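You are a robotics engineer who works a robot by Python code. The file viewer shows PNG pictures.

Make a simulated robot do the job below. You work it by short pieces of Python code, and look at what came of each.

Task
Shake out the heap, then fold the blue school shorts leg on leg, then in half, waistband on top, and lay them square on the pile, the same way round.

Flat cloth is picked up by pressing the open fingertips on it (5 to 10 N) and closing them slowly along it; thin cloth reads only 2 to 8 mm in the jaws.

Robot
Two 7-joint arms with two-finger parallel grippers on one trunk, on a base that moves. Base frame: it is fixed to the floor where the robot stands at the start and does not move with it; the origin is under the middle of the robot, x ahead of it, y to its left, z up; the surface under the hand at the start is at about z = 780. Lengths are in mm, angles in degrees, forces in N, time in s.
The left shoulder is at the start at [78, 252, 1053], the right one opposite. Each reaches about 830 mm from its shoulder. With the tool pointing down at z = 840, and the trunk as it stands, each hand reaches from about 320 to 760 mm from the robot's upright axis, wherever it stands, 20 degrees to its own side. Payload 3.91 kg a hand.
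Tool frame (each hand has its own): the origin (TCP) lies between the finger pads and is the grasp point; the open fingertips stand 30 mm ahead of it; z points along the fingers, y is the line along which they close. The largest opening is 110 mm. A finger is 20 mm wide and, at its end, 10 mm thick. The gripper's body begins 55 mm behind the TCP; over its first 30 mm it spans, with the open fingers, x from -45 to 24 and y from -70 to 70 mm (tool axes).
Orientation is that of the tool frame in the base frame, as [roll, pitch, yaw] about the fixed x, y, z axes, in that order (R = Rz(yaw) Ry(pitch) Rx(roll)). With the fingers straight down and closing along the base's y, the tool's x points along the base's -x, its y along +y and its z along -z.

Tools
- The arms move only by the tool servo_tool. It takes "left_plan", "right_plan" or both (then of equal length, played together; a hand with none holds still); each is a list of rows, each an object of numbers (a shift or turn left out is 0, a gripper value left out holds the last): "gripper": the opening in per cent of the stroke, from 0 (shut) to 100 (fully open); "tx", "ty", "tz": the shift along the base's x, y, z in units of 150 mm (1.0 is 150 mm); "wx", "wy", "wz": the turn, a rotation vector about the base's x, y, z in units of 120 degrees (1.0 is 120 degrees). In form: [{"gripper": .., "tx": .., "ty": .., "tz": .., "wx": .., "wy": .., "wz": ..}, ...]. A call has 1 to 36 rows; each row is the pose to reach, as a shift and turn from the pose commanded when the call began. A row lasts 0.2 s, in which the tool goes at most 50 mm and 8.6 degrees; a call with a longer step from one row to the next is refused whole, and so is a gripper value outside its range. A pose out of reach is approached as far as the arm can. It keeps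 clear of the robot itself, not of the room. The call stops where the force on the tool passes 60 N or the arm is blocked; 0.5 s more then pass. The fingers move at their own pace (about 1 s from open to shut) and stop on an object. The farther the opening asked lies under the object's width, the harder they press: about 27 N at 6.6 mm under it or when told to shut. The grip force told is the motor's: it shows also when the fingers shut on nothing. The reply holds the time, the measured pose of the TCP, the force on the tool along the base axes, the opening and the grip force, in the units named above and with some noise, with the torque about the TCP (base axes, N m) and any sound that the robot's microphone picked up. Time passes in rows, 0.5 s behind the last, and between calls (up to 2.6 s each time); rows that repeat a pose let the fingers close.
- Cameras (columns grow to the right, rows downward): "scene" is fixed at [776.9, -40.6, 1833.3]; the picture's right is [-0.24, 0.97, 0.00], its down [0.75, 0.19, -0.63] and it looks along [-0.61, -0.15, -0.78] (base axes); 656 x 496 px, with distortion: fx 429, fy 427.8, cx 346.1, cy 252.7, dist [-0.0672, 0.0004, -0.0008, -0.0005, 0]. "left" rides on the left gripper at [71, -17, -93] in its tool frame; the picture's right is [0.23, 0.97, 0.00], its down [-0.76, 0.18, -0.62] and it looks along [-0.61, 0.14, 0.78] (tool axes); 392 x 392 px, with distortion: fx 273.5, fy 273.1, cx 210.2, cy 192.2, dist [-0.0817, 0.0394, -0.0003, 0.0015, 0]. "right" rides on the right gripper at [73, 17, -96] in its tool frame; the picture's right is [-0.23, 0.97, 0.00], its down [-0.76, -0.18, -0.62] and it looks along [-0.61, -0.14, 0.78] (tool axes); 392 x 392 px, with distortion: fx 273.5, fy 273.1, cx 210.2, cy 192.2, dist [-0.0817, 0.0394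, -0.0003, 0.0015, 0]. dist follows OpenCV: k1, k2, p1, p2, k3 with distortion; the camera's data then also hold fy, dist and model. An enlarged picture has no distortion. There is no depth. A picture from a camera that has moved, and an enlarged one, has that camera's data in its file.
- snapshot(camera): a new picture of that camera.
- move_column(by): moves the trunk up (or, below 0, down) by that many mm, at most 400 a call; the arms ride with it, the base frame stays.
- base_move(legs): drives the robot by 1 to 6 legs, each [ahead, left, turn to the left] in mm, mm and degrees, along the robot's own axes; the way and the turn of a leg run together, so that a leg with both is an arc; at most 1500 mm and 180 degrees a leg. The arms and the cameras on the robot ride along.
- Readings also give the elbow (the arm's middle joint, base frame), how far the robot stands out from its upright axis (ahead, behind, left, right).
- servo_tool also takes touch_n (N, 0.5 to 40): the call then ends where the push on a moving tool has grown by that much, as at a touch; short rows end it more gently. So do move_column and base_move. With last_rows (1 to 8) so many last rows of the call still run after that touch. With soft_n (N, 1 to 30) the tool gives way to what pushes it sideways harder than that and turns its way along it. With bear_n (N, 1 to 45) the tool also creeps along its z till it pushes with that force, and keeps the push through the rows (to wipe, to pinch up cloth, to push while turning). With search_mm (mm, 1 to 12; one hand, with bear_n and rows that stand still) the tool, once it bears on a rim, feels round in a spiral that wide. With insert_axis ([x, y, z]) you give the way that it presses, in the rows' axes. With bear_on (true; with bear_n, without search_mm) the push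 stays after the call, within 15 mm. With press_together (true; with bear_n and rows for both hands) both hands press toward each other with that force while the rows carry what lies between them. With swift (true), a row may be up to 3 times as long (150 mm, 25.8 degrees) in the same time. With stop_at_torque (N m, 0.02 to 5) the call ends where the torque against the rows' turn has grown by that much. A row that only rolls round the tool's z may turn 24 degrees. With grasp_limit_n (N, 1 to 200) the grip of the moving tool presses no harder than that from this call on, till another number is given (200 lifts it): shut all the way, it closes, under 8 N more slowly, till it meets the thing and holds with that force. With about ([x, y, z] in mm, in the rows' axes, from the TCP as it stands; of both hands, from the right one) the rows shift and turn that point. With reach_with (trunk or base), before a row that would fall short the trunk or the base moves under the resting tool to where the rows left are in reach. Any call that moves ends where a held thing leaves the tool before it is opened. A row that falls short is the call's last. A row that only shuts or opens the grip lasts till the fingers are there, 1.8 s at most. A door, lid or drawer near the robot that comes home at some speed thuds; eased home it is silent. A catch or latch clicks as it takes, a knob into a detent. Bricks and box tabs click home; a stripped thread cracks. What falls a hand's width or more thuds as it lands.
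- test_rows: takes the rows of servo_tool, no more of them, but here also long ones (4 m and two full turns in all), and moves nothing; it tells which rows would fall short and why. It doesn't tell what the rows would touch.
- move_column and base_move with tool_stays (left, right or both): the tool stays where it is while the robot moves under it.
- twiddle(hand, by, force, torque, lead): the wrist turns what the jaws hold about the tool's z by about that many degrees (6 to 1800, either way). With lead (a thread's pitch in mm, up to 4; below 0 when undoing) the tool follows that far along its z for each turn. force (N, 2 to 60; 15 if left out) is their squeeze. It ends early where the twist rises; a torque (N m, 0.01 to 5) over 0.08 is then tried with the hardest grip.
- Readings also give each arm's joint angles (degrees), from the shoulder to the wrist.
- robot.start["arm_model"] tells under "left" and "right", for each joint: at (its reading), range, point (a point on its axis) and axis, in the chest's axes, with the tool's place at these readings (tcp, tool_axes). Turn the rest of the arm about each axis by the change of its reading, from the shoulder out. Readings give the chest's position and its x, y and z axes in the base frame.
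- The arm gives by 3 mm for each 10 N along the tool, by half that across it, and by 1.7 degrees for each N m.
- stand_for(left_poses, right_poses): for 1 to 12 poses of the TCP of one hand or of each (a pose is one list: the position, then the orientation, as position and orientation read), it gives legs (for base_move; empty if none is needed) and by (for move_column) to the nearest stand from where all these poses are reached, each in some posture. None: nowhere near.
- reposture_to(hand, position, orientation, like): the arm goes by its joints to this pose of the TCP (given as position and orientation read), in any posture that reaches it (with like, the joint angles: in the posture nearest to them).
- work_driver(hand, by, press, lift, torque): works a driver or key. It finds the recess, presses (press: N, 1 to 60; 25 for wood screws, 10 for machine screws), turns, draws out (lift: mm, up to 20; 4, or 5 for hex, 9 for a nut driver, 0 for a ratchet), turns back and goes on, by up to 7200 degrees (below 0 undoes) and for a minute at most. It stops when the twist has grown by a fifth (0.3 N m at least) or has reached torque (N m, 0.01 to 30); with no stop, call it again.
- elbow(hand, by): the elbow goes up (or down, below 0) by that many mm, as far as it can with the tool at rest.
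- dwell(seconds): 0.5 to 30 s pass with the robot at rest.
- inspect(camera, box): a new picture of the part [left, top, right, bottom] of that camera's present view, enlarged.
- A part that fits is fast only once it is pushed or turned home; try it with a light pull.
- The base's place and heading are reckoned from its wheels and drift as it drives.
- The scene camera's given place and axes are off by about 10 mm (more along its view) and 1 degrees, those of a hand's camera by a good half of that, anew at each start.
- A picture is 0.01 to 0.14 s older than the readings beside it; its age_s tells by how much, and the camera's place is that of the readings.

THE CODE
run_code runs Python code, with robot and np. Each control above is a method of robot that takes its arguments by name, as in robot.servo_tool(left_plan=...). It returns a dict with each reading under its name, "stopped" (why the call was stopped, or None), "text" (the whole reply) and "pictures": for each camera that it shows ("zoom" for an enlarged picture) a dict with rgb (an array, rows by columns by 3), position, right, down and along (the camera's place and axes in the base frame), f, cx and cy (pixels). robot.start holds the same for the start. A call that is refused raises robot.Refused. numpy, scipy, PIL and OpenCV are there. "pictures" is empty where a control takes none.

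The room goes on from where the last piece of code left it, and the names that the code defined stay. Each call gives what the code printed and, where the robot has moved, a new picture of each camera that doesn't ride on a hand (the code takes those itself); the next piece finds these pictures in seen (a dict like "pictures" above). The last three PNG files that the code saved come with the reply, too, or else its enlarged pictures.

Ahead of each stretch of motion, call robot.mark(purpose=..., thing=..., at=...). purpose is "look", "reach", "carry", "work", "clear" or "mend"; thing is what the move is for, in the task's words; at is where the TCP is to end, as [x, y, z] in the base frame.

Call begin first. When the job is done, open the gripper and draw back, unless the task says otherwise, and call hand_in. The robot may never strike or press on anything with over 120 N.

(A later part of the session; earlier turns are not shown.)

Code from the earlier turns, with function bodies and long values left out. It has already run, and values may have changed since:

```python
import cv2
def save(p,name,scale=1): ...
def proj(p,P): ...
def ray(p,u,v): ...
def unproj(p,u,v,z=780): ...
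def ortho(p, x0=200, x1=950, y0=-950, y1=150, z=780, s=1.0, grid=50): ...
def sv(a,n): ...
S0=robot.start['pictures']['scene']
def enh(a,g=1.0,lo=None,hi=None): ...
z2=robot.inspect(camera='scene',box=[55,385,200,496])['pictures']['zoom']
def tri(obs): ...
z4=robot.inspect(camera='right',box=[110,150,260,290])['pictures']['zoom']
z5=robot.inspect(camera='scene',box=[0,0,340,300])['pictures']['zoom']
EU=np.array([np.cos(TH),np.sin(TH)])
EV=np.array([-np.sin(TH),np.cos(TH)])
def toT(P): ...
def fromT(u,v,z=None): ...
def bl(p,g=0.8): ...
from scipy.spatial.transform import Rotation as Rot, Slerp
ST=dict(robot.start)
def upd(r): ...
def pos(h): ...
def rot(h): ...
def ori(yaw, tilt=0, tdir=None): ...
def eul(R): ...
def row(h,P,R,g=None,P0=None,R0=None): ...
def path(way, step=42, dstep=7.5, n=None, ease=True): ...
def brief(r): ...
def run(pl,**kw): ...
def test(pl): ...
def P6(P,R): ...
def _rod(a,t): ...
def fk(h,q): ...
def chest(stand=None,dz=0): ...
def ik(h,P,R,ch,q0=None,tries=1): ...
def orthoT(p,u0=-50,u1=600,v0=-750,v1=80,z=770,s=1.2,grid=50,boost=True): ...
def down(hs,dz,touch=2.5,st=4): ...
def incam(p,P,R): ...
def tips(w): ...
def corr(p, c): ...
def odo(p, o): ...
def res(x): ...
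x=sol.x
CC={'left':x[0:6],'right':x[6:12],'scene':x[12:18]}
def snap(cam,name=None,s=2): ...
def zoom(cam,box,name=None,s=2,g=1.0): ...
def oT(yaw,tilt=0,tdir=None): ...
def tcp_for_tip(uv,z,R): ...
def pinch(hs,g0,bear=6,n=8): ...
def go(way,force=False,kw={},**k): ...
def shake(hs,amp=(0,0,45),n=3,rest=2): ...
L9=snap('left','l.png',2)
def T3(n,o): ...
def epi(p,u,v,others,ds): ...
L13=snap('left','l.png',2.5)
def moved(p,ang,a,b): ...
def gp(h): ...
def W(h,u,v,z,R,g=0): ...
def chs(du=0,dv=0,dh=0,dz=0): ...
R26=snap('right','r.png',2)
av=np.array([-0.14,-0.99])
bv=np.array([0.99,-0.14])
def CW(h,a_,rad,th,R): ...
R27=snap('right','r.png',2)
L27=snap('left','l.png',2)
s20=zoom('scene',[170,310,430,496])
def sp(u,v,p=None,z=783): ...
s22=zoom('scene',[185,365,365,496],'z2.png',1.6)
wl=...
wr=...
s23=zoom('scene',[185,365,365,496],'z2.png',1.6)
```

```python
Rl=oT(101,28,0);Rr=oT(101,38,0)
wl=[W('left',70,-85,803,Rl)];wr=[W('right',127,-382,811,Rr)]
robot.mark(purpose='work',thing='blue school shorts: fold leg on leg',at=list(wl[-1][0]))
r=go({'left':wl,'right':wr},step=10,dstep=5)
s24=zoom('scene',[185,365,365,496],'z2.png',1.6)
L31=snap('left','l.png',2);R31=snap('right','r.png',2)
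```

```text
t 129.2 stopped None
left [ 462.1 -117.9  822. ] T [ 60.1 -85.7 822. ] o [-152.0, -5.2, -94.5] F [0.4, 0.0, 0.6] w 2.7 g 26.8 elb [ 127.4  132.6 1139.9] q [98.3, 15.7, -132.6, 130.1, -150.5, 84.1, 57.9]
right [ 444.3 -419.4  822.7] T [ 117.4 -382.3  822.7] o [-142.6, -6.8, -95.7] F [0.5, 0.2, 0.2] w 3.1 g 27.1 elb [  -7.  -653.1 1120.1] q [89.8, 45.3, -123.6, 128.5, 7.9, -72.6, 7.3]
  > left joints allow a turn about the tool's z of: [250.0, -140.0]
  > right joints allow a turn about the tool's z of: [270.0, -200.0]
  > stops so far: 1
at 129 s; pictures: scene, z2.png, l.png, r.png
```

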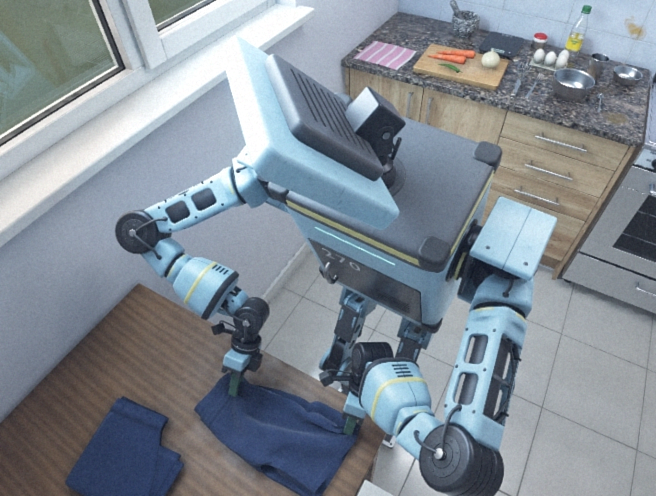

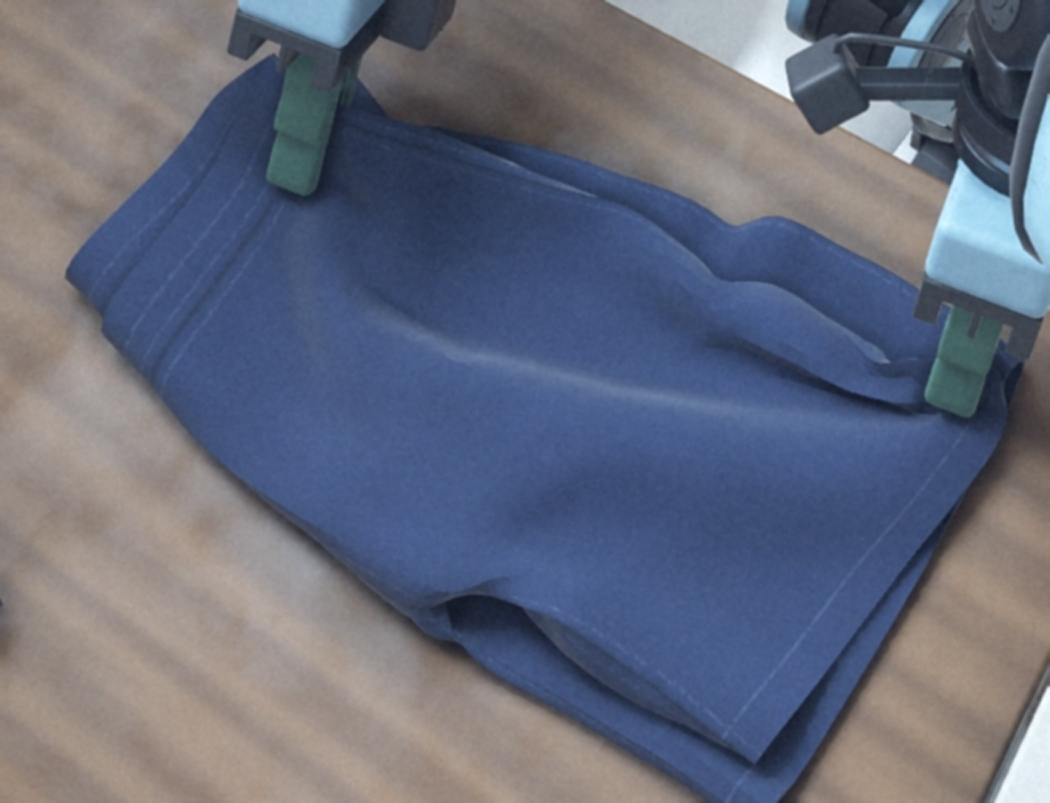

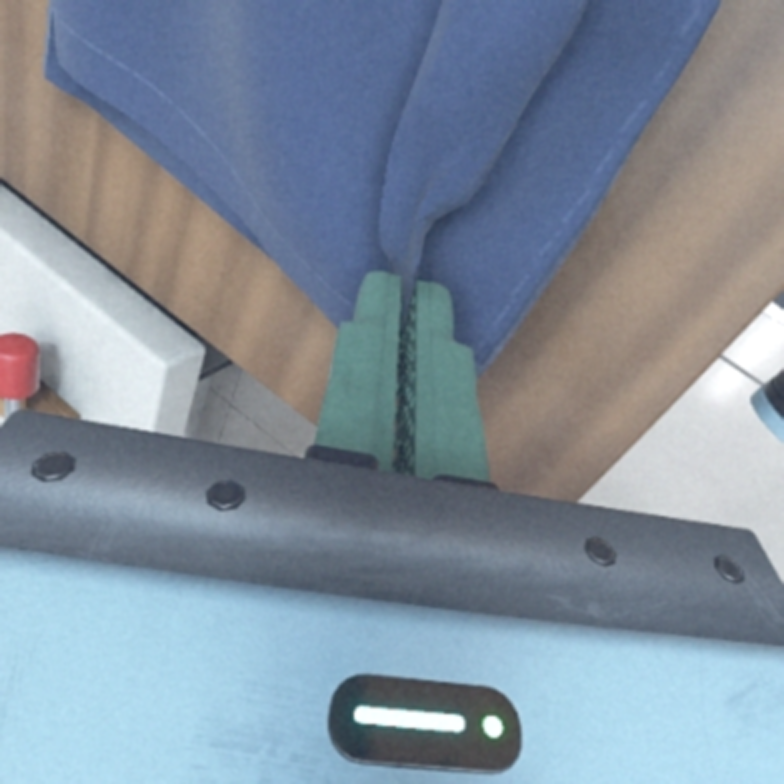

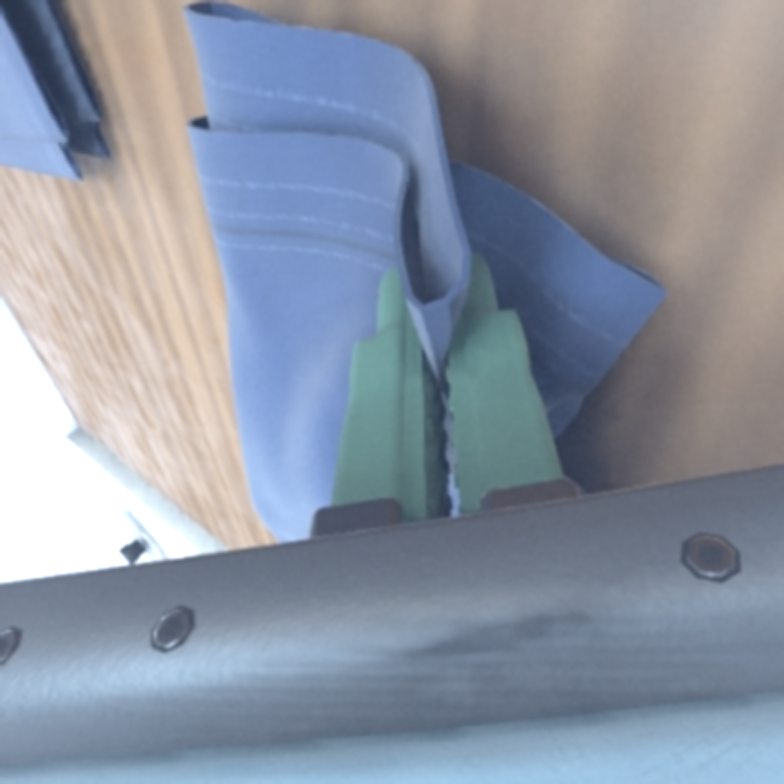

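```python
def off(h,du,dv,dz): return pos(h)+np.r_[du*EU+dv*EV,dz]
rl=[row('left',off('left',*d),R,g) for d,R,g in[((0,0,1),rot('left'),10),((0,0,2),rot('left'),20),((-2,0,3),rot('left'),20),((-12,0,7),rot('left'),20),((-26,0,16),oT(101,26,0),20),((-34,0,40),oT(104,22,0),30),((-34,-4,70),oT(109,17,0),40),((-30,-8,88),oT(114,13,0),50)]]
rr=[row('right',off('right',*d),R,g) for d,R,g in[((0,0,1),rot('right'),10),((0,0,3),rot('right'),22),((-3,0,4),rot('right'),24),((-16,0,8),rot('right'),24),((-32,0,17),oT(101,36,0),24),((-42,0,40),oT(104,31,0),32),((-42,3,70),oT(109,26,0),40),((-36,6,88),oT(114,21,0),50)]]
pl=dict(left_plan=rl,right_plan=rr);t=robot.test_rows(**pl)['text'];print(t)
if 'every row' in t:
    robot.mark(purpose='clear',thing='blue school shorts',at=list(off('left',-30,-8,88)))
    r=run(pl)
    s25=zoom('scene',[185,365,365,496],'z2.png',1.6)
    sv(orthoT(s25,0,330,-500,0,z=790,s=2),'z1.png')
```

```text
every row is in reach
t 131.2 stopped None
left [ 430.  -117.8  909.9] T [ 29.  -93.5 909.9] o [-168.4, -5.5, -80.5] F [0.5, 0.0, -0.1] w 55.4 g 0.0 elb [ 126.7  167.5 1186. ] q [104.9, 22.8, -115.5, 139.4, -123.1, 82.2, 60.2]
right [ 410.5 -405.   910.4] T [  81.  -376.7  910.4] o [-160.5, -8.1, -81.8] F [0.3, 0.0, 0.0] w 55.1 g 0.1 elb [  -0.8 -664.6 1199.1] q [107.9, 48.1, -120.7, 140.5, 43.8, -73.0, -14.2]
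  > left joints allow a turn about the tool's z of: [200.0, -140.0]
  > right joints allow a turn about the tool's z of: [250.0, -180.0]
  > stops so far: 1
at 131 s; pictures: scene, z2.png, z1.png
```

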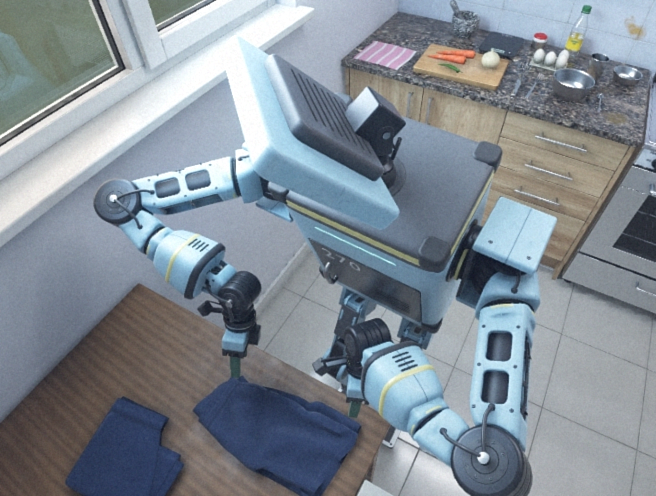

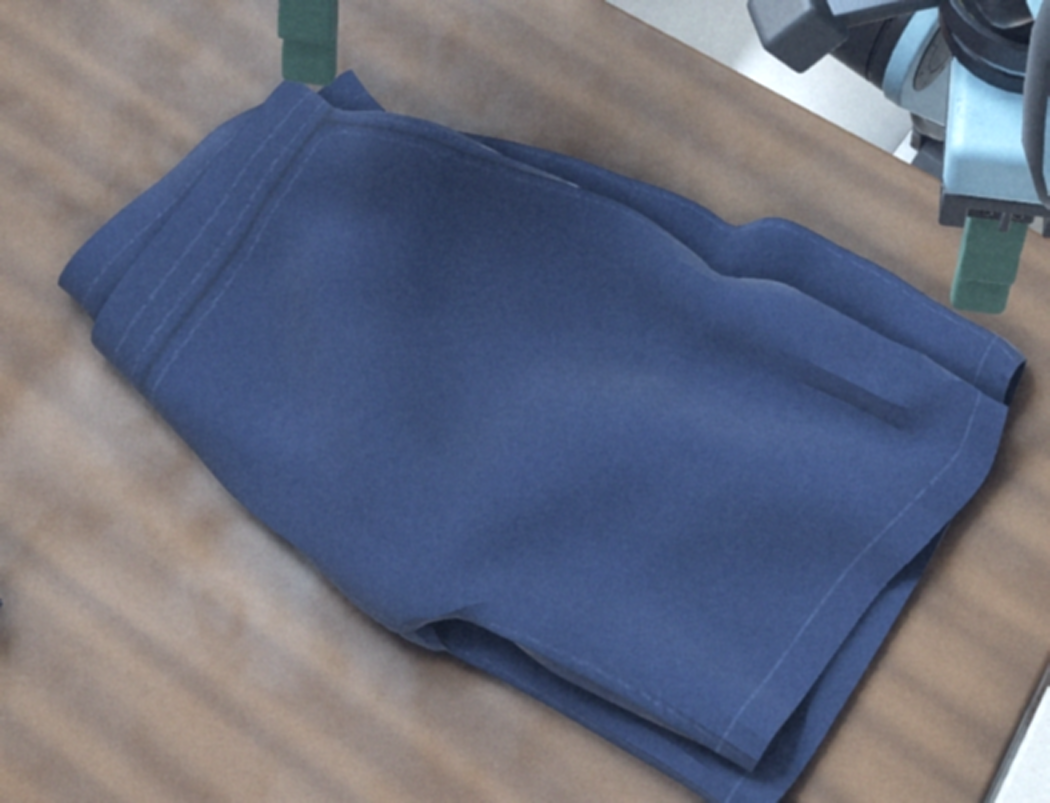

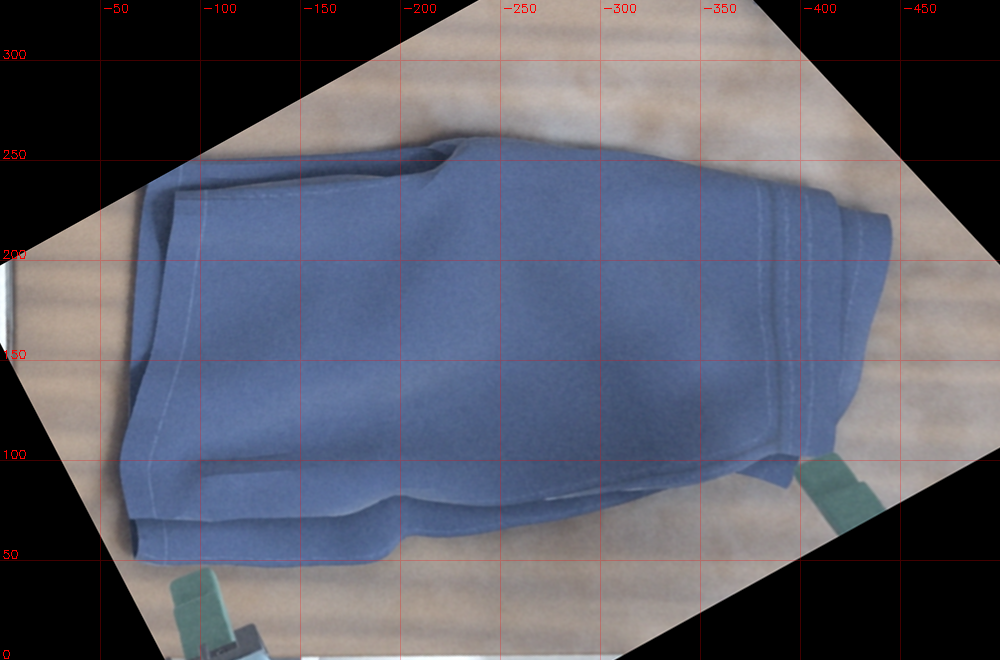

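```python
def chest_at(u,v,hT,lvl):
    # lvl: chest height; bow interpolated from the two heights seen
    f=(lvl-1063.7)/154.2;x=59.6+f*(17.7-59.6);pit=np.radians(32.8-15*f)
    Rz=Rot.from_euler('z',hT-14.3,degrees=True).as_matrix()
    return fromT(u,v,0)+Rz@np.array([x,0,lvl]),Rz@Rot.from_euler('y',pit).as_matrix()
def grip_ori(yaw,side,away):
    # side: lean in the ridge's plane (fingers toward heading yaw); away: lean about the ridge, toward heading yaw-90
    ax=np.array([np.cos(np.radians(yaw-14.3)),np.sin(np.radians(yaw-14.3)),0])
    return Rot.from_rotvec(-ax*np.radians(away))*oT(yaw,side)
print(grip_ori(99,0,30).apply([0,0,1])[:2]@np.array([EU,EV]).T, grip_ori(99,10,0).apply([0,0,1])[:2]@np.array([EU,EV]).T)
qL=[115,-5,-105,40,-100,60,-40];qR=[115,5,-105,40,80,-60,-30]
for lvl in(1064,):
 for v_,h_ in[(-250,0),(-250,-12),(-300,0),(-300,-10),(-350,0),(-350,-8),(-400,0)]:
  ch=chest_at(-252,v_,h_,lvl);o=[]
  for aw in(0,10,20,30,40):
    RL=grip_ori(99,-10,aw);RR=grip_ori(99,10,aw)
    a_=ik('left',fromT(438,-430,812)-30*RL.apply([0,0,1]),RL,ch,q0=qL);b_=ik('right',fromT(469,-563,812)-30*RR.apply([0,0,1]),RR,ch,q0=qR)
    o.append((aw,int(a_[0]),int(b_[0])))
  print(lvl,v_,h_,o,'elbow',b_[2])
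```

```text
[0.5 0.1] [-0.   0.2]
1064 -250 0 [(0, 64, 11), (10, 47, 0), (20, 33, 0), (30, 20, 0), (40, 12, 0)] elbow [  57.5 -740.5 1032.2]
1064 -250 -12 [(0, 20, 49), (10, 0, 23), (20, 0, 0), (30, 0, 0), (40, 0, 0)] elbow [  41.7 -703.2 1013.8]
1064 -300 0 [(0, 42, 7), (10, 23, 0), (20, 5, 0), (30, 0, 0), (40, 0, 0)] elbow [  74.8 -772.7 1038.9]
1064 -300 -10 [(0, 7, 39), (10, 0, 13), (20, 0, 0), (30, 0, 0), (40, 0, 0)] elbow [  57.7 -744.2 1024.5]
1064 -350 0 [(0, 23, 6), (10, 2, 0), (20, 0, 0), (30, 0, 0), (40, 0, 0)] elbow [  93.4 -799.9 1042.9]
1064 -350 -8 [(0, 0, 32), (10, 0, 5), (20, 0, 0), (30, 0, 0), (40, 0, 0)] elbow [  76.8 -778.1 1033.7]
1064 -400 0 [(0, 9, 7), (10, 0, 0), (20, 0, 0), (30, 0, 0), (40, 0, 0)] elbow [ 111.7 -822.3 1044.2]
at 131 s; pictures: none, as the robot has not moved
```

```python
print('wall',toT(unproj(L13,728/2.5,243/2.5,778)),toT(unproj(L13,610/2.5,272/2.5,778)),toT(unproj(L13,300/2.5,365/2.5,778)),toT(unproj(corr(S0,CC['scene']),140,283,778)))
YP=172;RLp=grip_ori(YP,-10,0);RRp=grip_ori(YP,10,0)
GL=np.array([97.,-226]);GR=np.array([233.,-245])
PL=tcp_for_tip(GL,835,RLp);PR=tcp_for_tip(GR,835,RRp);print(toT(PL),toT(PR))
way={'left':[(fromT(55,-170,905),oT(145,3,0),60),(PL,RLp,60)],'right':[(fromT(190,-320,905),oT(145,10,150),60),(PR,RRp,60)]}
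pl=path(way,step=30);print(len(pl['left_plan']));_=test(pl)
print(ik('left',PL,RLp,chest()),ik('right',PR,RRp,chest()))
```

```text
wall [ 689.5 -854.4  778. ] [ 487.2 -851.7  778. ] [ -12.  -873.4  778. ] [   1.6 -858.9  778. ]
[  91.8 -225.3  864.5] [ 238.2 -245.7  864.5]
11
every row is in reach
(np.float64(0.0016944438643332475), array([  90.,    7., -103.,  107., -121.,   83.,  101.]), array([ 121.6,   76.3, 1107.8])) (np.float64(0.02262892317563579), array([  95.,   13.,  -99.,   73.,   91.,  -79., -116.]), array([  91.1, -486.5, 1136.2]))
at 131 s; pictures: scene
```

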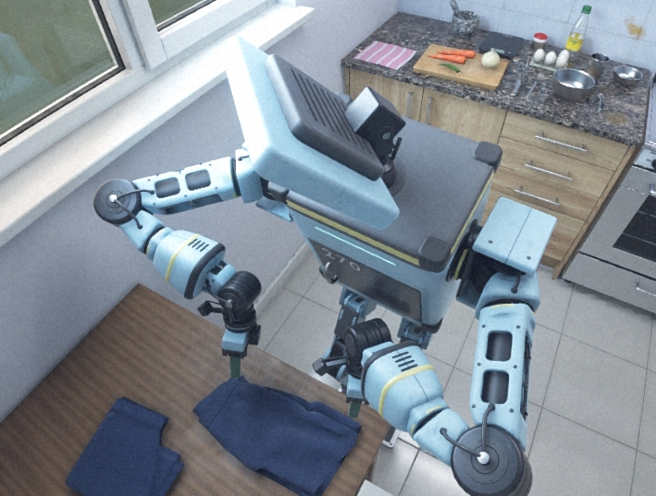

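```python
robot.mark(purpose='reach',thing='blue school shorts: middle line for the half fold',at=list(PL-[0,0,48]))
r=run(pl)
L32=snap('left','l.png',2);R32=snap('right','r.png',2)
a=orthoT(L32,0,330,-400,-50,z=790,s=2);b=orthoT(R32,0,330,-400,-50,z=795,s=2)
for im in(a,b):
    for G_ in(GL,GR):
        for sg in(-1,1):
            c=G_+sg*38*av;pts=np.array([c+i*10*bv+j*5*av for i,j in[(-1,-1),(1,-1),(1,1),(-1,1)]])
            cv2.polylines(im,[np.int32(np.c_[(-50-pts[:,1])*2,(330-pts[:,0])*2])],True,(255,255,0),1)
sv(np.hstack([a,b]),'z1.png')
```

```text
t 133.9 stopped None
left [ 458.9 -260.4  864.7] T [  92.2 -224.6  864.7] o [-179.9, -10.0, -22.7] F [0.6, 0.2, 0.1] w 66.3 g 0.0 elb [ 124.4   73.9 1118.9] q [92.3, 6.8, -104.8, 107.3, -119.6, 81.1, 101.2]
right [ 595.5 -316.8  863.9] T [ 238.5 -245.5  863.9] o [179.6, 10.0, -22.4] F [0.4, 0.6, 0.0] w 66.0 g 0.0 elb [  99.6 -475.  1170.8] q [102.1, 10.9, -111.7, 72.7, 101.2, -71.3, -116.4]
  > left joints allow a turn about the tool's z of: [280.0, -110.0]
  > right joints allow a turn about the tool's z of: [300.0, -50.0]
  > stops so far: 1
at 134 s; pictures: scene, l.png, r.png, z1.png
```

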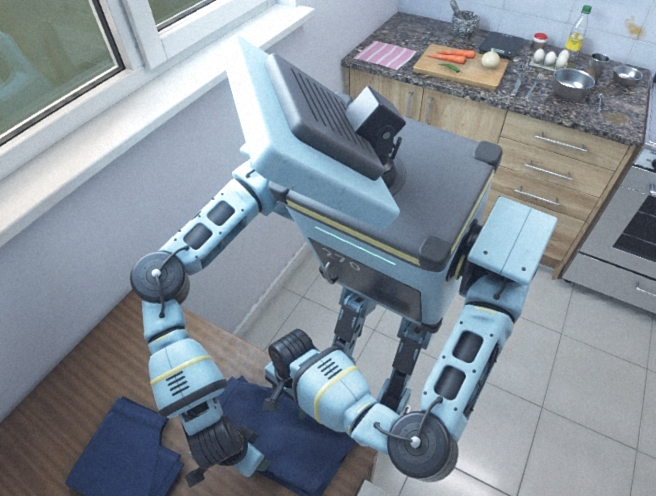

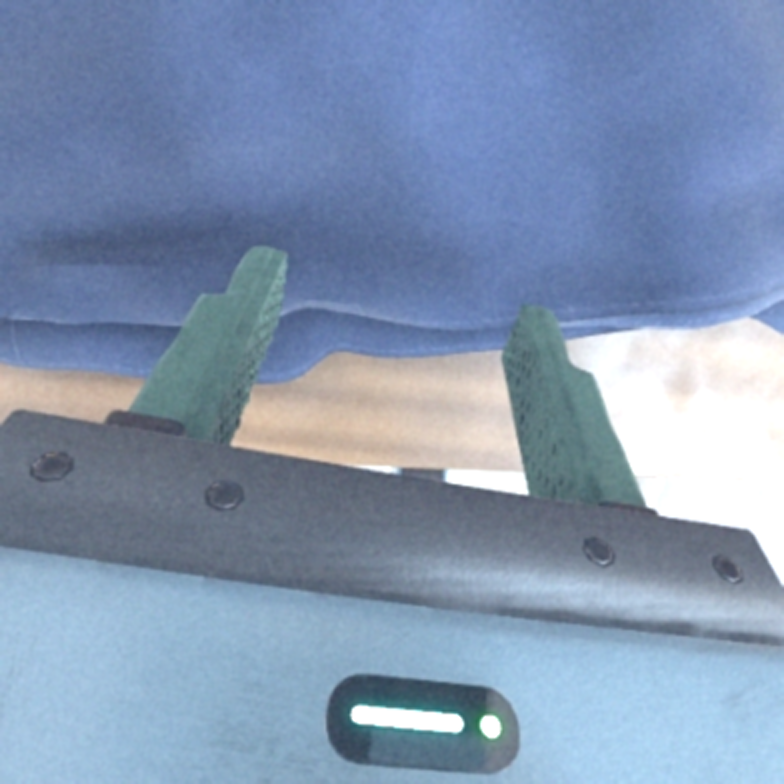

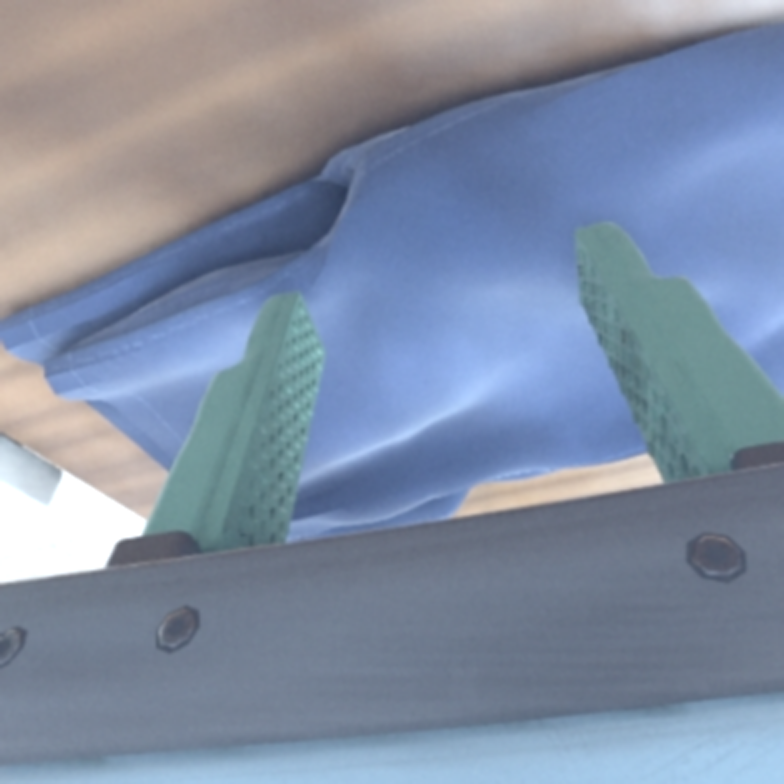

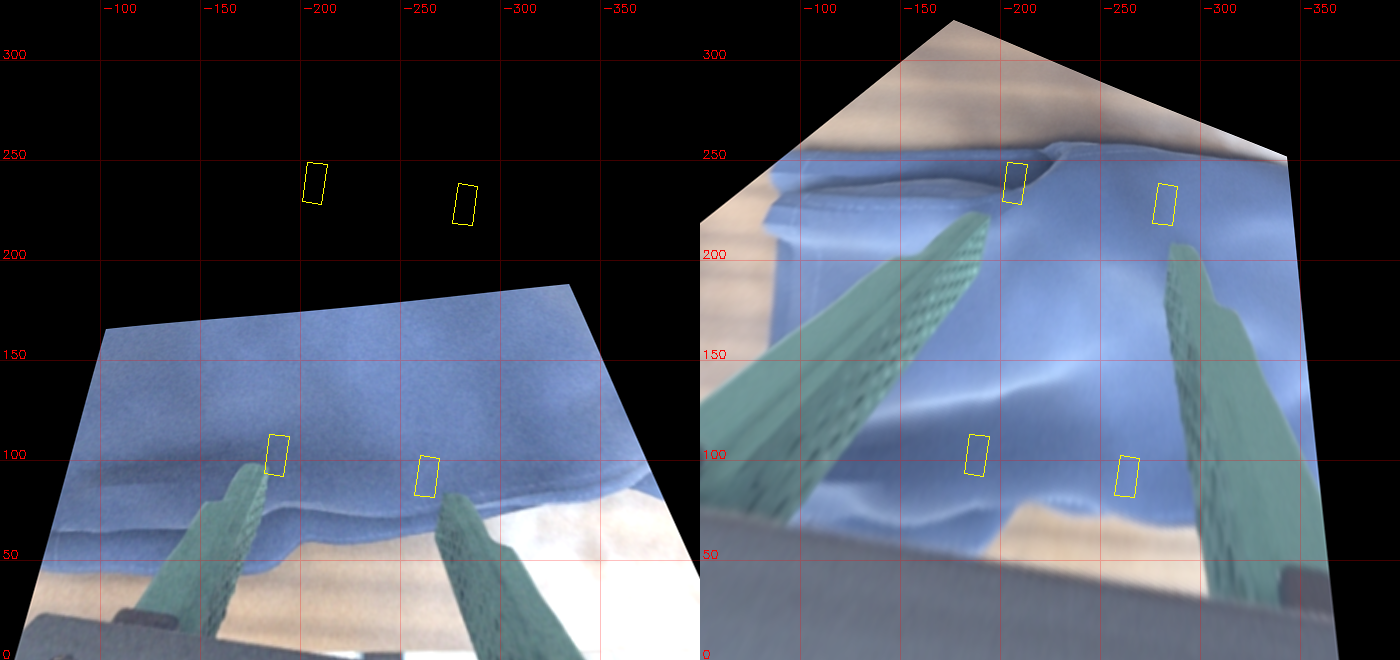

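```python
GL=np.array([95.,-226]);GR=np.array([227.,-244.5]);RLp=grip_ori(YP,-11,0);RRp=grip_ori(YP,11,0)
PL=tcp_for_tip(GL,792,RLp);PR=tcp_for_tip(GR,792,RRp)
robot.mark(purpose='reach',thing='blue school shorts: middle line for the half fold',at=list(PL))
r=go({'left':[(PL,RLp,60)],'right':[(PR,RRp,60)]},step=14)
if r:
    r=run({h+'_plan':[dict(gripper=float(g)) for g in [60,60,60,60]+list(np.linspace(56,0,13))+[0,0,0]] for h in('left','right')},bear_n=8)
    L33=snap('left','l.png',2);R33=snap('right','r.png',2)
    s26=zoom('scene',[185,365,365,496],'z2.png',1.6)
```

```text
t 135.4 stopped None
left [ 456.2 -260.7  821.4] T [  89.7 -225.5  821.4] o [-179.9, -10.6, -22.2] F [0.0, 0.2, 0.1] w 66.3 g 0.1 elb [ 115.5   69.6 1092.9] q [88.0, 5.8, -108.0, 103.3, -124.9, 78.2, 101.7]
right [ 590.1 -315.7  822.3] T [ 233.  -245.8  822.3] o [-179.8, 10.9, -22.4] F [0.5, 0.3, 0.9] w 66.0 g 0.1 elb [  95.8 -469.  1142.9] q [97.1, 9.8, -111.9, 68.8, 99.3, -69.1, -118.5]
  > left joints allow a turn about the tool's z of: [230.0, -110.0]
  > right joints allow a turn about the tool's z of: [300.0, -50.0]
  > stops so far: 1
t 141.1 stopped None
left [ 457.5 -262.3  813.4] T [  91.3 -226.8  813.4] o [-179.8, -11.1, -22.1] F [1.3, 0.2, 7.0] w 10.2 g 26.8 elb [ 113.9   67.2 1088. ] q [87.1, 5.5, -108.4, 102.0, -126.0, 77.7, 101.3]
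right [ 588.6 -315.   817.7] T [ 231.4 -245.5  817.7] o [-179.7, 10.6, -22.1] F [-1.5, -1.1, 8.6] w 9.5 g 27.2 elb [  94.8 -469.  1139.1] q [96.4, 9.8, -111.7, 68.8, 98.4, -68.7, -118.5]
  > left joints allow a turn about the tool's z of: [230.0, -110.0]
  > right joints allow a turn about the tool's z of: [300.0, -50.0]
  > stops so far: 1
at 141 s; pictures: scene, l.png, r.png, z2.png
```

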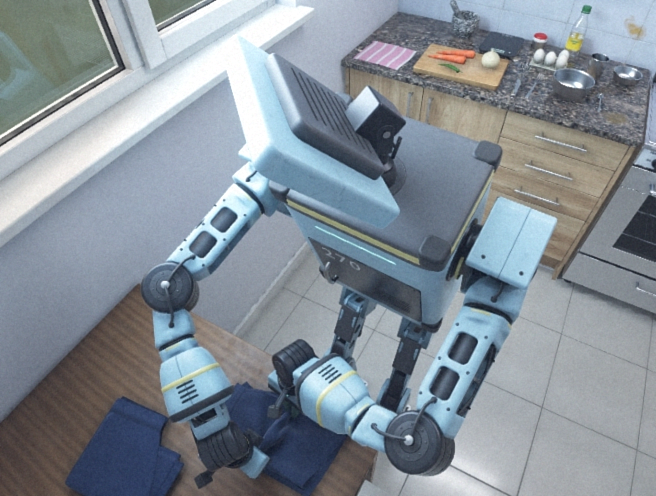

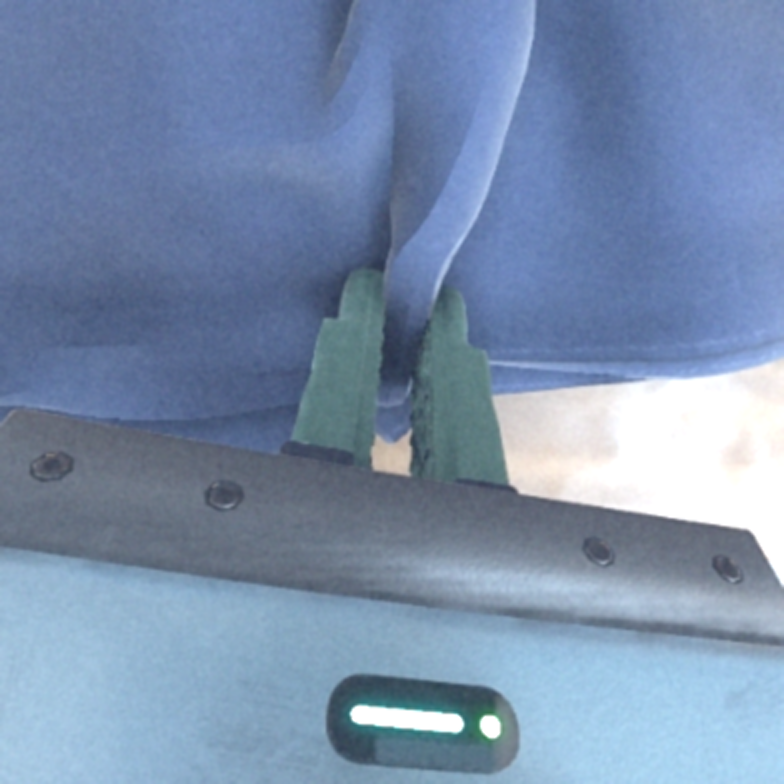

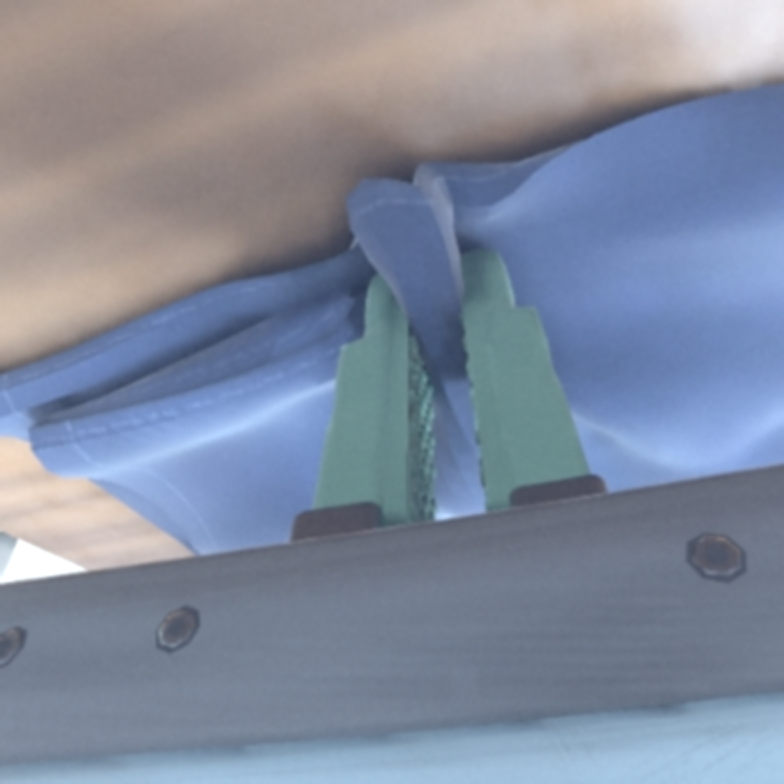

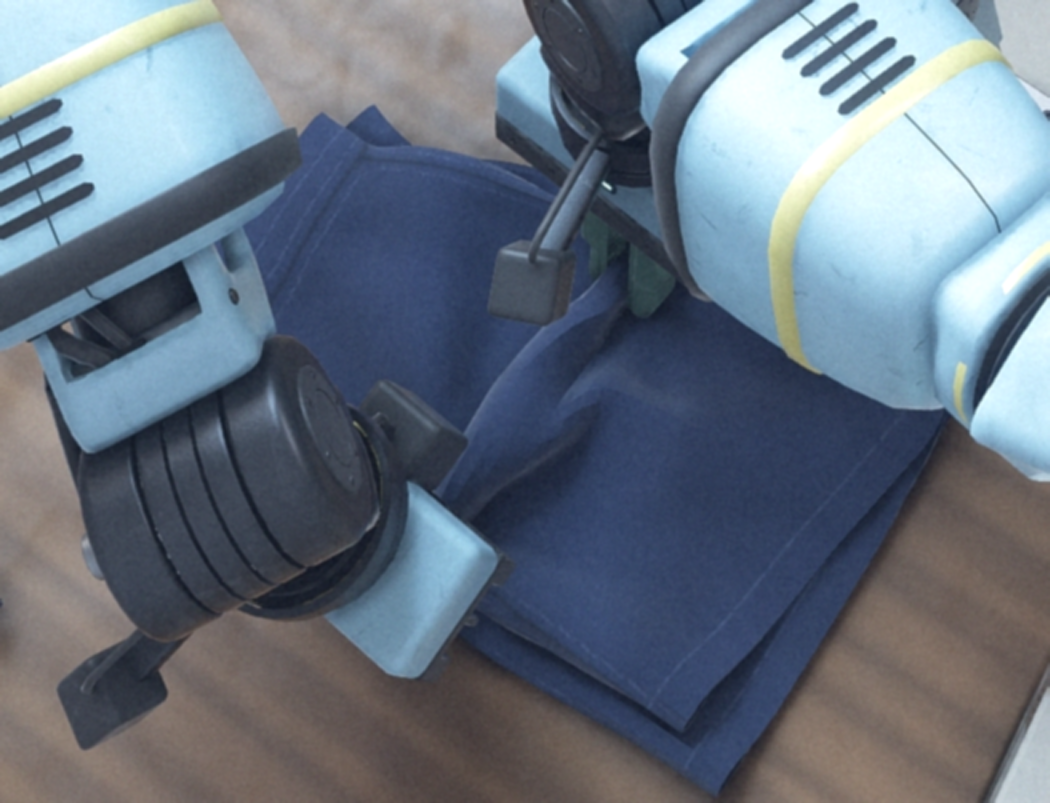

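```python
DL=DR=30
print(toT(gp('left')),toT(gp('right')))
wl=[W('left',96,-226.5,815,RLp),W('left',100,-232,990,RLp)];wr=[W('right',227,-244.7,817,RRp),W('right',236,-251,990,RRp)]
robot.mark(purpose='work',thing='blue school shorts: fold in half',at=list(wl[-1][0]))
r=go({'left':wl,'right':wr},step=20)
L34=snap('left','l.png',2);R34=snap('right','r.png',2)
s27=zoom('scene',[170,340,365,496],'z2.png',1.6)
```

```text
[  97.1 -227.4  784. ] [ 225.9 -244.5  788.2]
t 144.0 stopped None
left [ 461.1 -267.  1015.9] T [  96.  -230.4 1015.9] o [-179.9, -11.0, -22.2] F [5.2, -1.8, -1.5] w 9.9 g 24.8 elb [ 138.5   72.4 1197. ] q [105.0, 6.9, -89.5, 113.7, -103.1, 93.6, 102.0]
right [ 595.2 -322.9 1016.2] T [ 239.7 -251.5 1016.2] o [-179.8, 11.5, -22.3] F [-4.8, 1.9, -0.1] w 8.5 g 25.3 elb [  95.  -502.1 1247.9] q [115.1, 15.8, -103.0, 79.9, 109.7, -85.0, -114.3]
  > left joints allow a turn about the tool's z of: [270.0, -70.0]
  > right joints allow a turn about the tool's z of: [310.0, -60.0]
  > stops so far: 1
at 145 s; pictures: scene, l.png, r.png, z2.png
```

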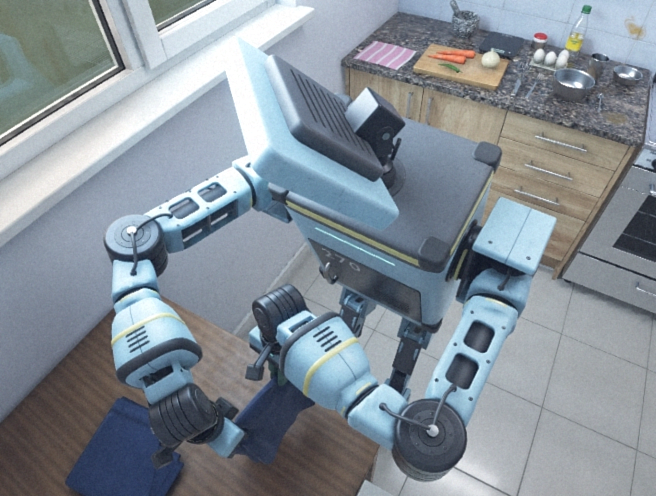

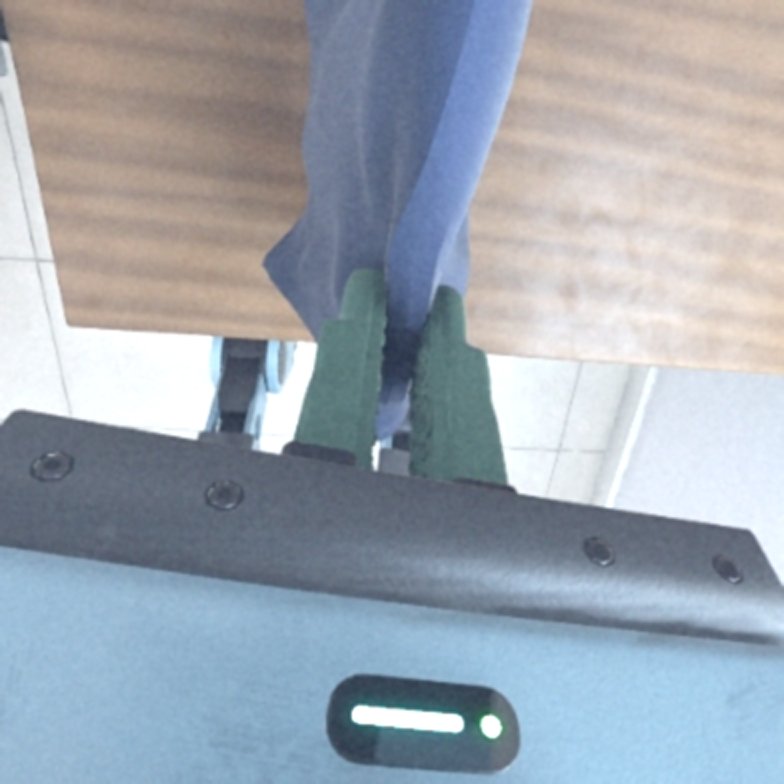

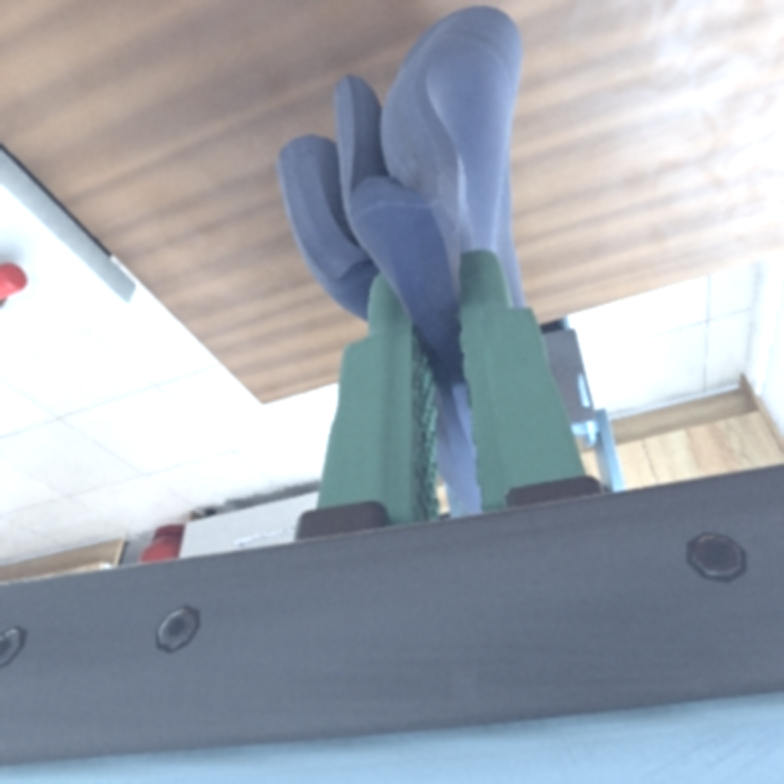

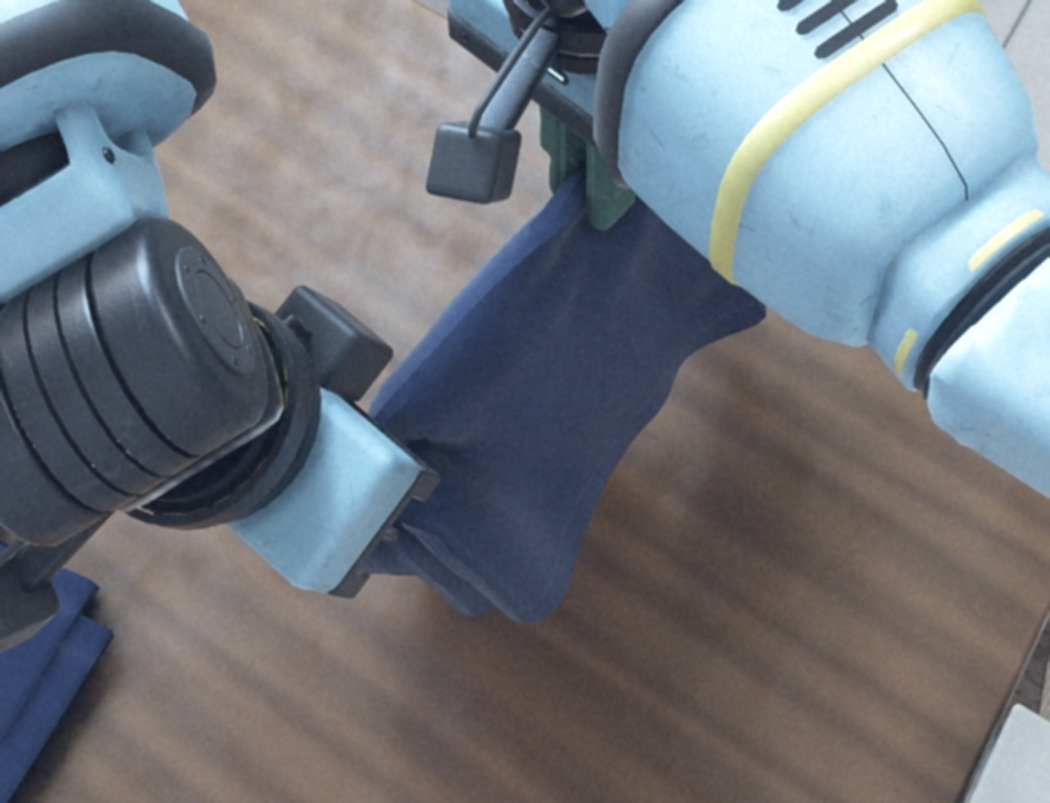

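```python
SEP=132.
def both(u,v,z,yaw,away,g=0,sep=None):
    sep=sep or SEP
    d=np.array([np.cos(np.radians(yaw)),np.sin(np.radians(yaw))])*sep/2
    return W('left',u+d[0],v+d[1],z,grip_ori(yaw,-11,away),g),W('right',u-d[0],v-d[1],z,grip_ori(yaw,11,away),g)
def bw(lst):
    o=[both(*x) for x in lst];return {'left':[x[0] for x in o],'right':[x[1] for x in o]}
print(np.linalg.norm(gp('left')-gp('right')),toT((gp('left')+gp('right'))/2))
lst=[(168+112*f,-241-95*f,987,172-61.4*f,14*f) for f in np.linspace(0.1,1,7)]
robot.mark(purpose='carry',thing='folded shorts to the pile',at=list(bw(lst)['right'][-1][0]))
r=go(bw(lst),step=25,dstep=6)
print(np.linalg.norm(gp('left')-gp('right')))
R35=snap('right','r.png',2)
s28=zoom('scene',[55,340,300,496],'z2.png',1.6)
```

```text
133.57986826260264 [ 167.8 -240.9  986.6]
t 148.8 stopped None
left [ 597.6 -343.8 1015.9] T [ 247.2 -271.1 1015.9] o [-165.9, -10.5, -86.6] F [0.2, -0.5, -0.8] w 9.2 g 23.1 elb [ 138.1   49.7 1214.9] q [108.6, 3.0, -93.6, 84.7, -105.1, 80.0, 16.2]
right [ 615.9 -487.1 1015.4] T [ 300.4 -405.5 1015.4] o [-165.8, 10.4, -81.2] F [0.1, 0.6, -0.7] w 7.8 g 23.3 elb [  25.9 -636.3 1245.2] q [116.7, 41.8, -105.9, 89.1, 102.4, -63.5, -71.3]
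  > left joints allow a turn about the tool's z of: [190.0, -190.0]
  > right joints allow a turn about the tool's z of: [260.0, -100.0]
  > stops so far: 1
133.2367750058593
at 150 s; pictures: scene, r.png, z2.png
```

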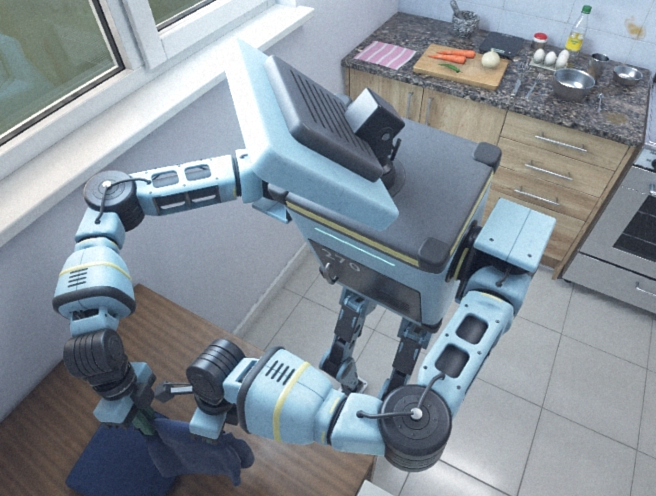

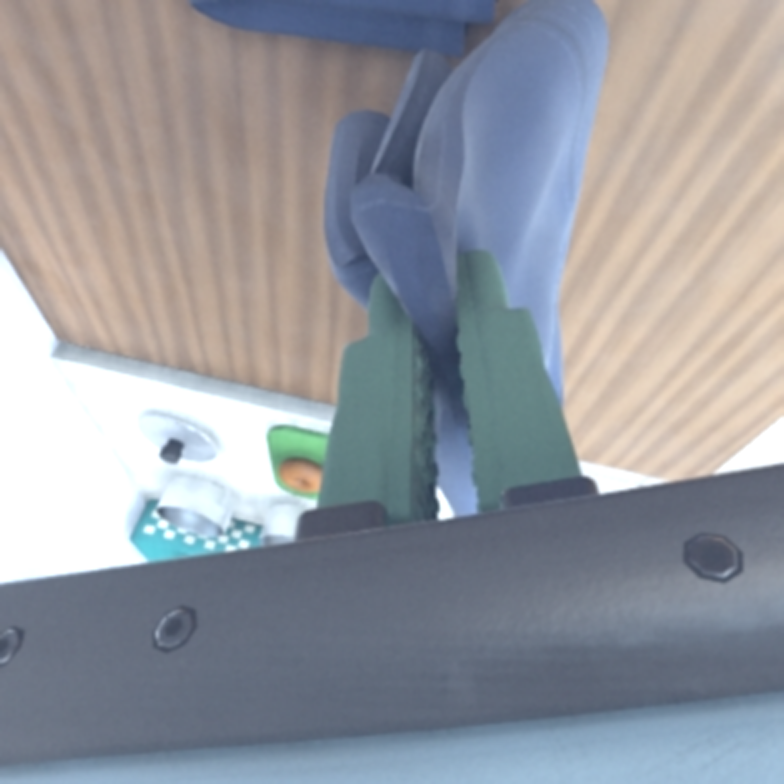

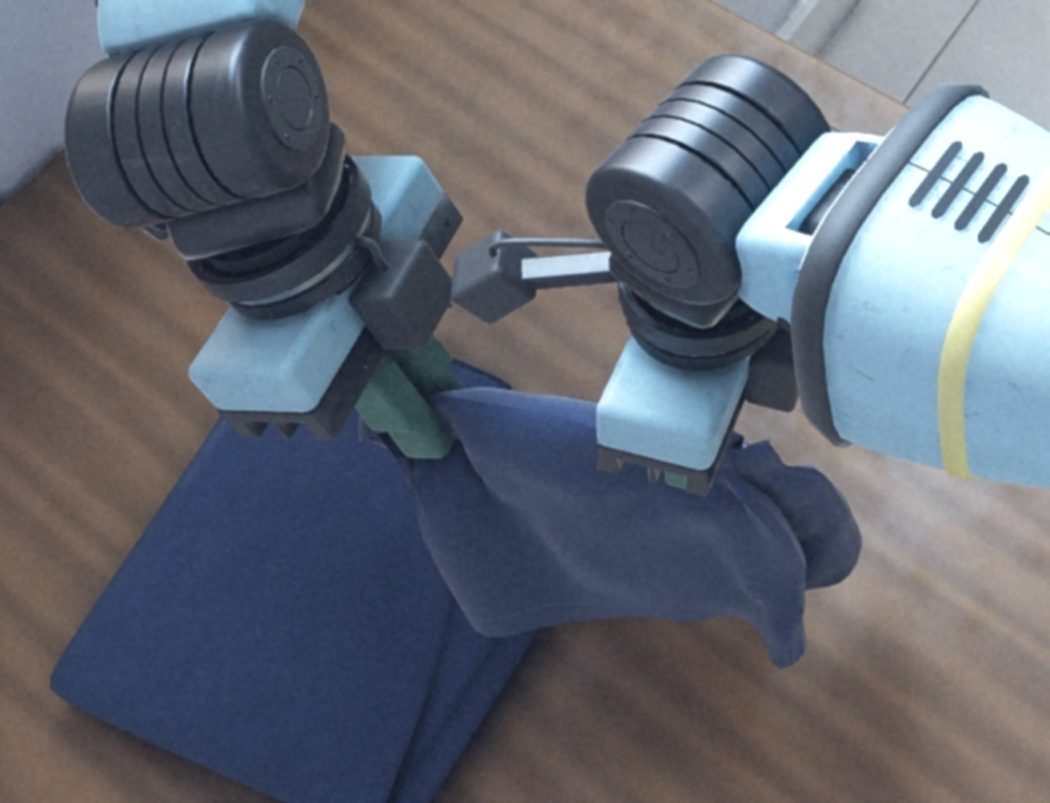

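```python
z5c=corr(z5,CC['scene']);z2c=corr(z2,CC['scene']);z4c=odo(corr(z4,CC['right']),x[18:21])
def on_v(p,u,v,vv):
    r_=ray(p,u,v);o=p['position'];n=np.r_[EV,0];t=(vv-toT(o)[1])/(r_@n);return o+t*r_
A_=on_v(z5c,655/1.3,41/1.3,-858);print('sill back',toT(A_),'front',toT(unproj(z5c,693/1.3,47/1.3,A_[2])),toT(unproj(z5c,2/1.3,535/1.3,A_[2])),'under',toT(on_v(z5c,2/1.3,560/1.3,-810)))
for n,uv in[('wb right',(457,92)),('wb left',(762,207)),('fold right',(85,662)),('fold mid',(240,750)),('hem1',(851,446)),('hem2',(868,500))]:
    print(n,toT(unproj(z2c,uv[0]/1.5,uv[1]/1.5,795)))
for n,uv in[('wb left',(418,207)),('fold right',(205,617)),('fold left',(676,566))]:
    print('R',n,toT(unproj(z4c,uv[0]/2,uv[1]/2,795)))
print('R26 fold left',toT(unproj(R26,158/2,491/2,790)),toT(unproj(R26,1/2,415/2,790)))
print('L9',[toT(unproj(L9,u/2,v/2,793)) for u,v in[(349,37),(377,186),(470,174)]])
qR=ST['right_joint angles'];qL=ST['left_joint angles']
for v_,h_ in[(-164,-3.4),(-215,-15),(-235,-15),(-200,-18)]:
    ch=chest_at(-255,v_,h_,1064);o=[]
    for s_,zz,aw in[(-190,930,0),(-190,930,15),(-100,880,10),(0,812,20),(0,812,30),(0,812,40)]:
        wl_,wr_=both(453+.987*s_,-497+.156*s_,zz,99,aw)
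        a_=ik('left',wl_[0],wl_[1],ch,q0=qL);b_=ik('right',wr_[0],wr_[1],ch,q0=qR);o.append((s_,aw,int(a_[0]),int(b_[0]),int(b_[2][1]),int(b_[2][2])))
    print(v_,h_,o)
```

```text
sill back [-944.3 -858.  1258.5] front [-952.8 -788.5 1258.5] [ 239.5 -764.5 1258.5] under [ 248.7 -810.  1206. ]
wb right [ 294.3 -628.7  795. ]
wb left [ 268.  -486.9  795. ]
fold right [ 502.5 -583.9  795. ]
fold mid [ 494.  -512.7  795. ]
hem1 [ 316.4 -394.6  795. ]
hem2 [ 327.2 -376.2  795. ]
R wb left [ 267.  -486.7  795. ]
R fold right [ 497.9 -592.1  795. ]
R fold left [ 462.5 -382.5  795. ]
R26 fold left [ 468.8 -373.5  790. ] [ 484.3 -433.9  790. ]
L9 [array([ 485.5, -561.5,  793. ]), array([ 448.3, -356.8,  793. ]), array([ 314.7, -361.9,  793. ])]
-164 -3.4 [(-190, 0, 42, 0, -698, 1106), (-190, 15, 37, 0, -726, 1089), (-100, 10, 50, 0, -667, 1087), (0, 20, 71, 0, -596, 1041), (0, 30, 61, 0, -639, 1036), (0, 40, 54, 0, -666, 1026)]
-215 -15 [(-190, 0, 0, 0, -709, 1121), (-190, 15, 0, 0, -749, 1112), (-100, 10, 0, 0, -665, 1088), (0, 20, 0, 12, -547, 1032), (0, 30, 0, 0, -617, 1029), (0, 40, 0, 0, -663, 1019)]
-235 -15 [(-190, 0, 0, 0, -725, 1122), (-190, 15, 0, 0, -765, 1114), (-100, 10, 0, 0, -681, 1089), (0, 20, 0, 9, -557, 1032), (0, 30, 0, 0, -636, 1030), (0, 40, 0, 0, -679, 1022)]
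-200 -18 [(-190, 0, 0, 0, -686, 1120), (-190, 15, 0, 0, -729, 1112), (-100, 10, 0, 0, -633, 1085), (0, 20, 0, 24, -537, 1031), (0, 30, 0, 1, -545, 1024), (0, 40, 0, 0, -630, 1015)]
at 150 s; pictures: none, as the robot has not moved
```

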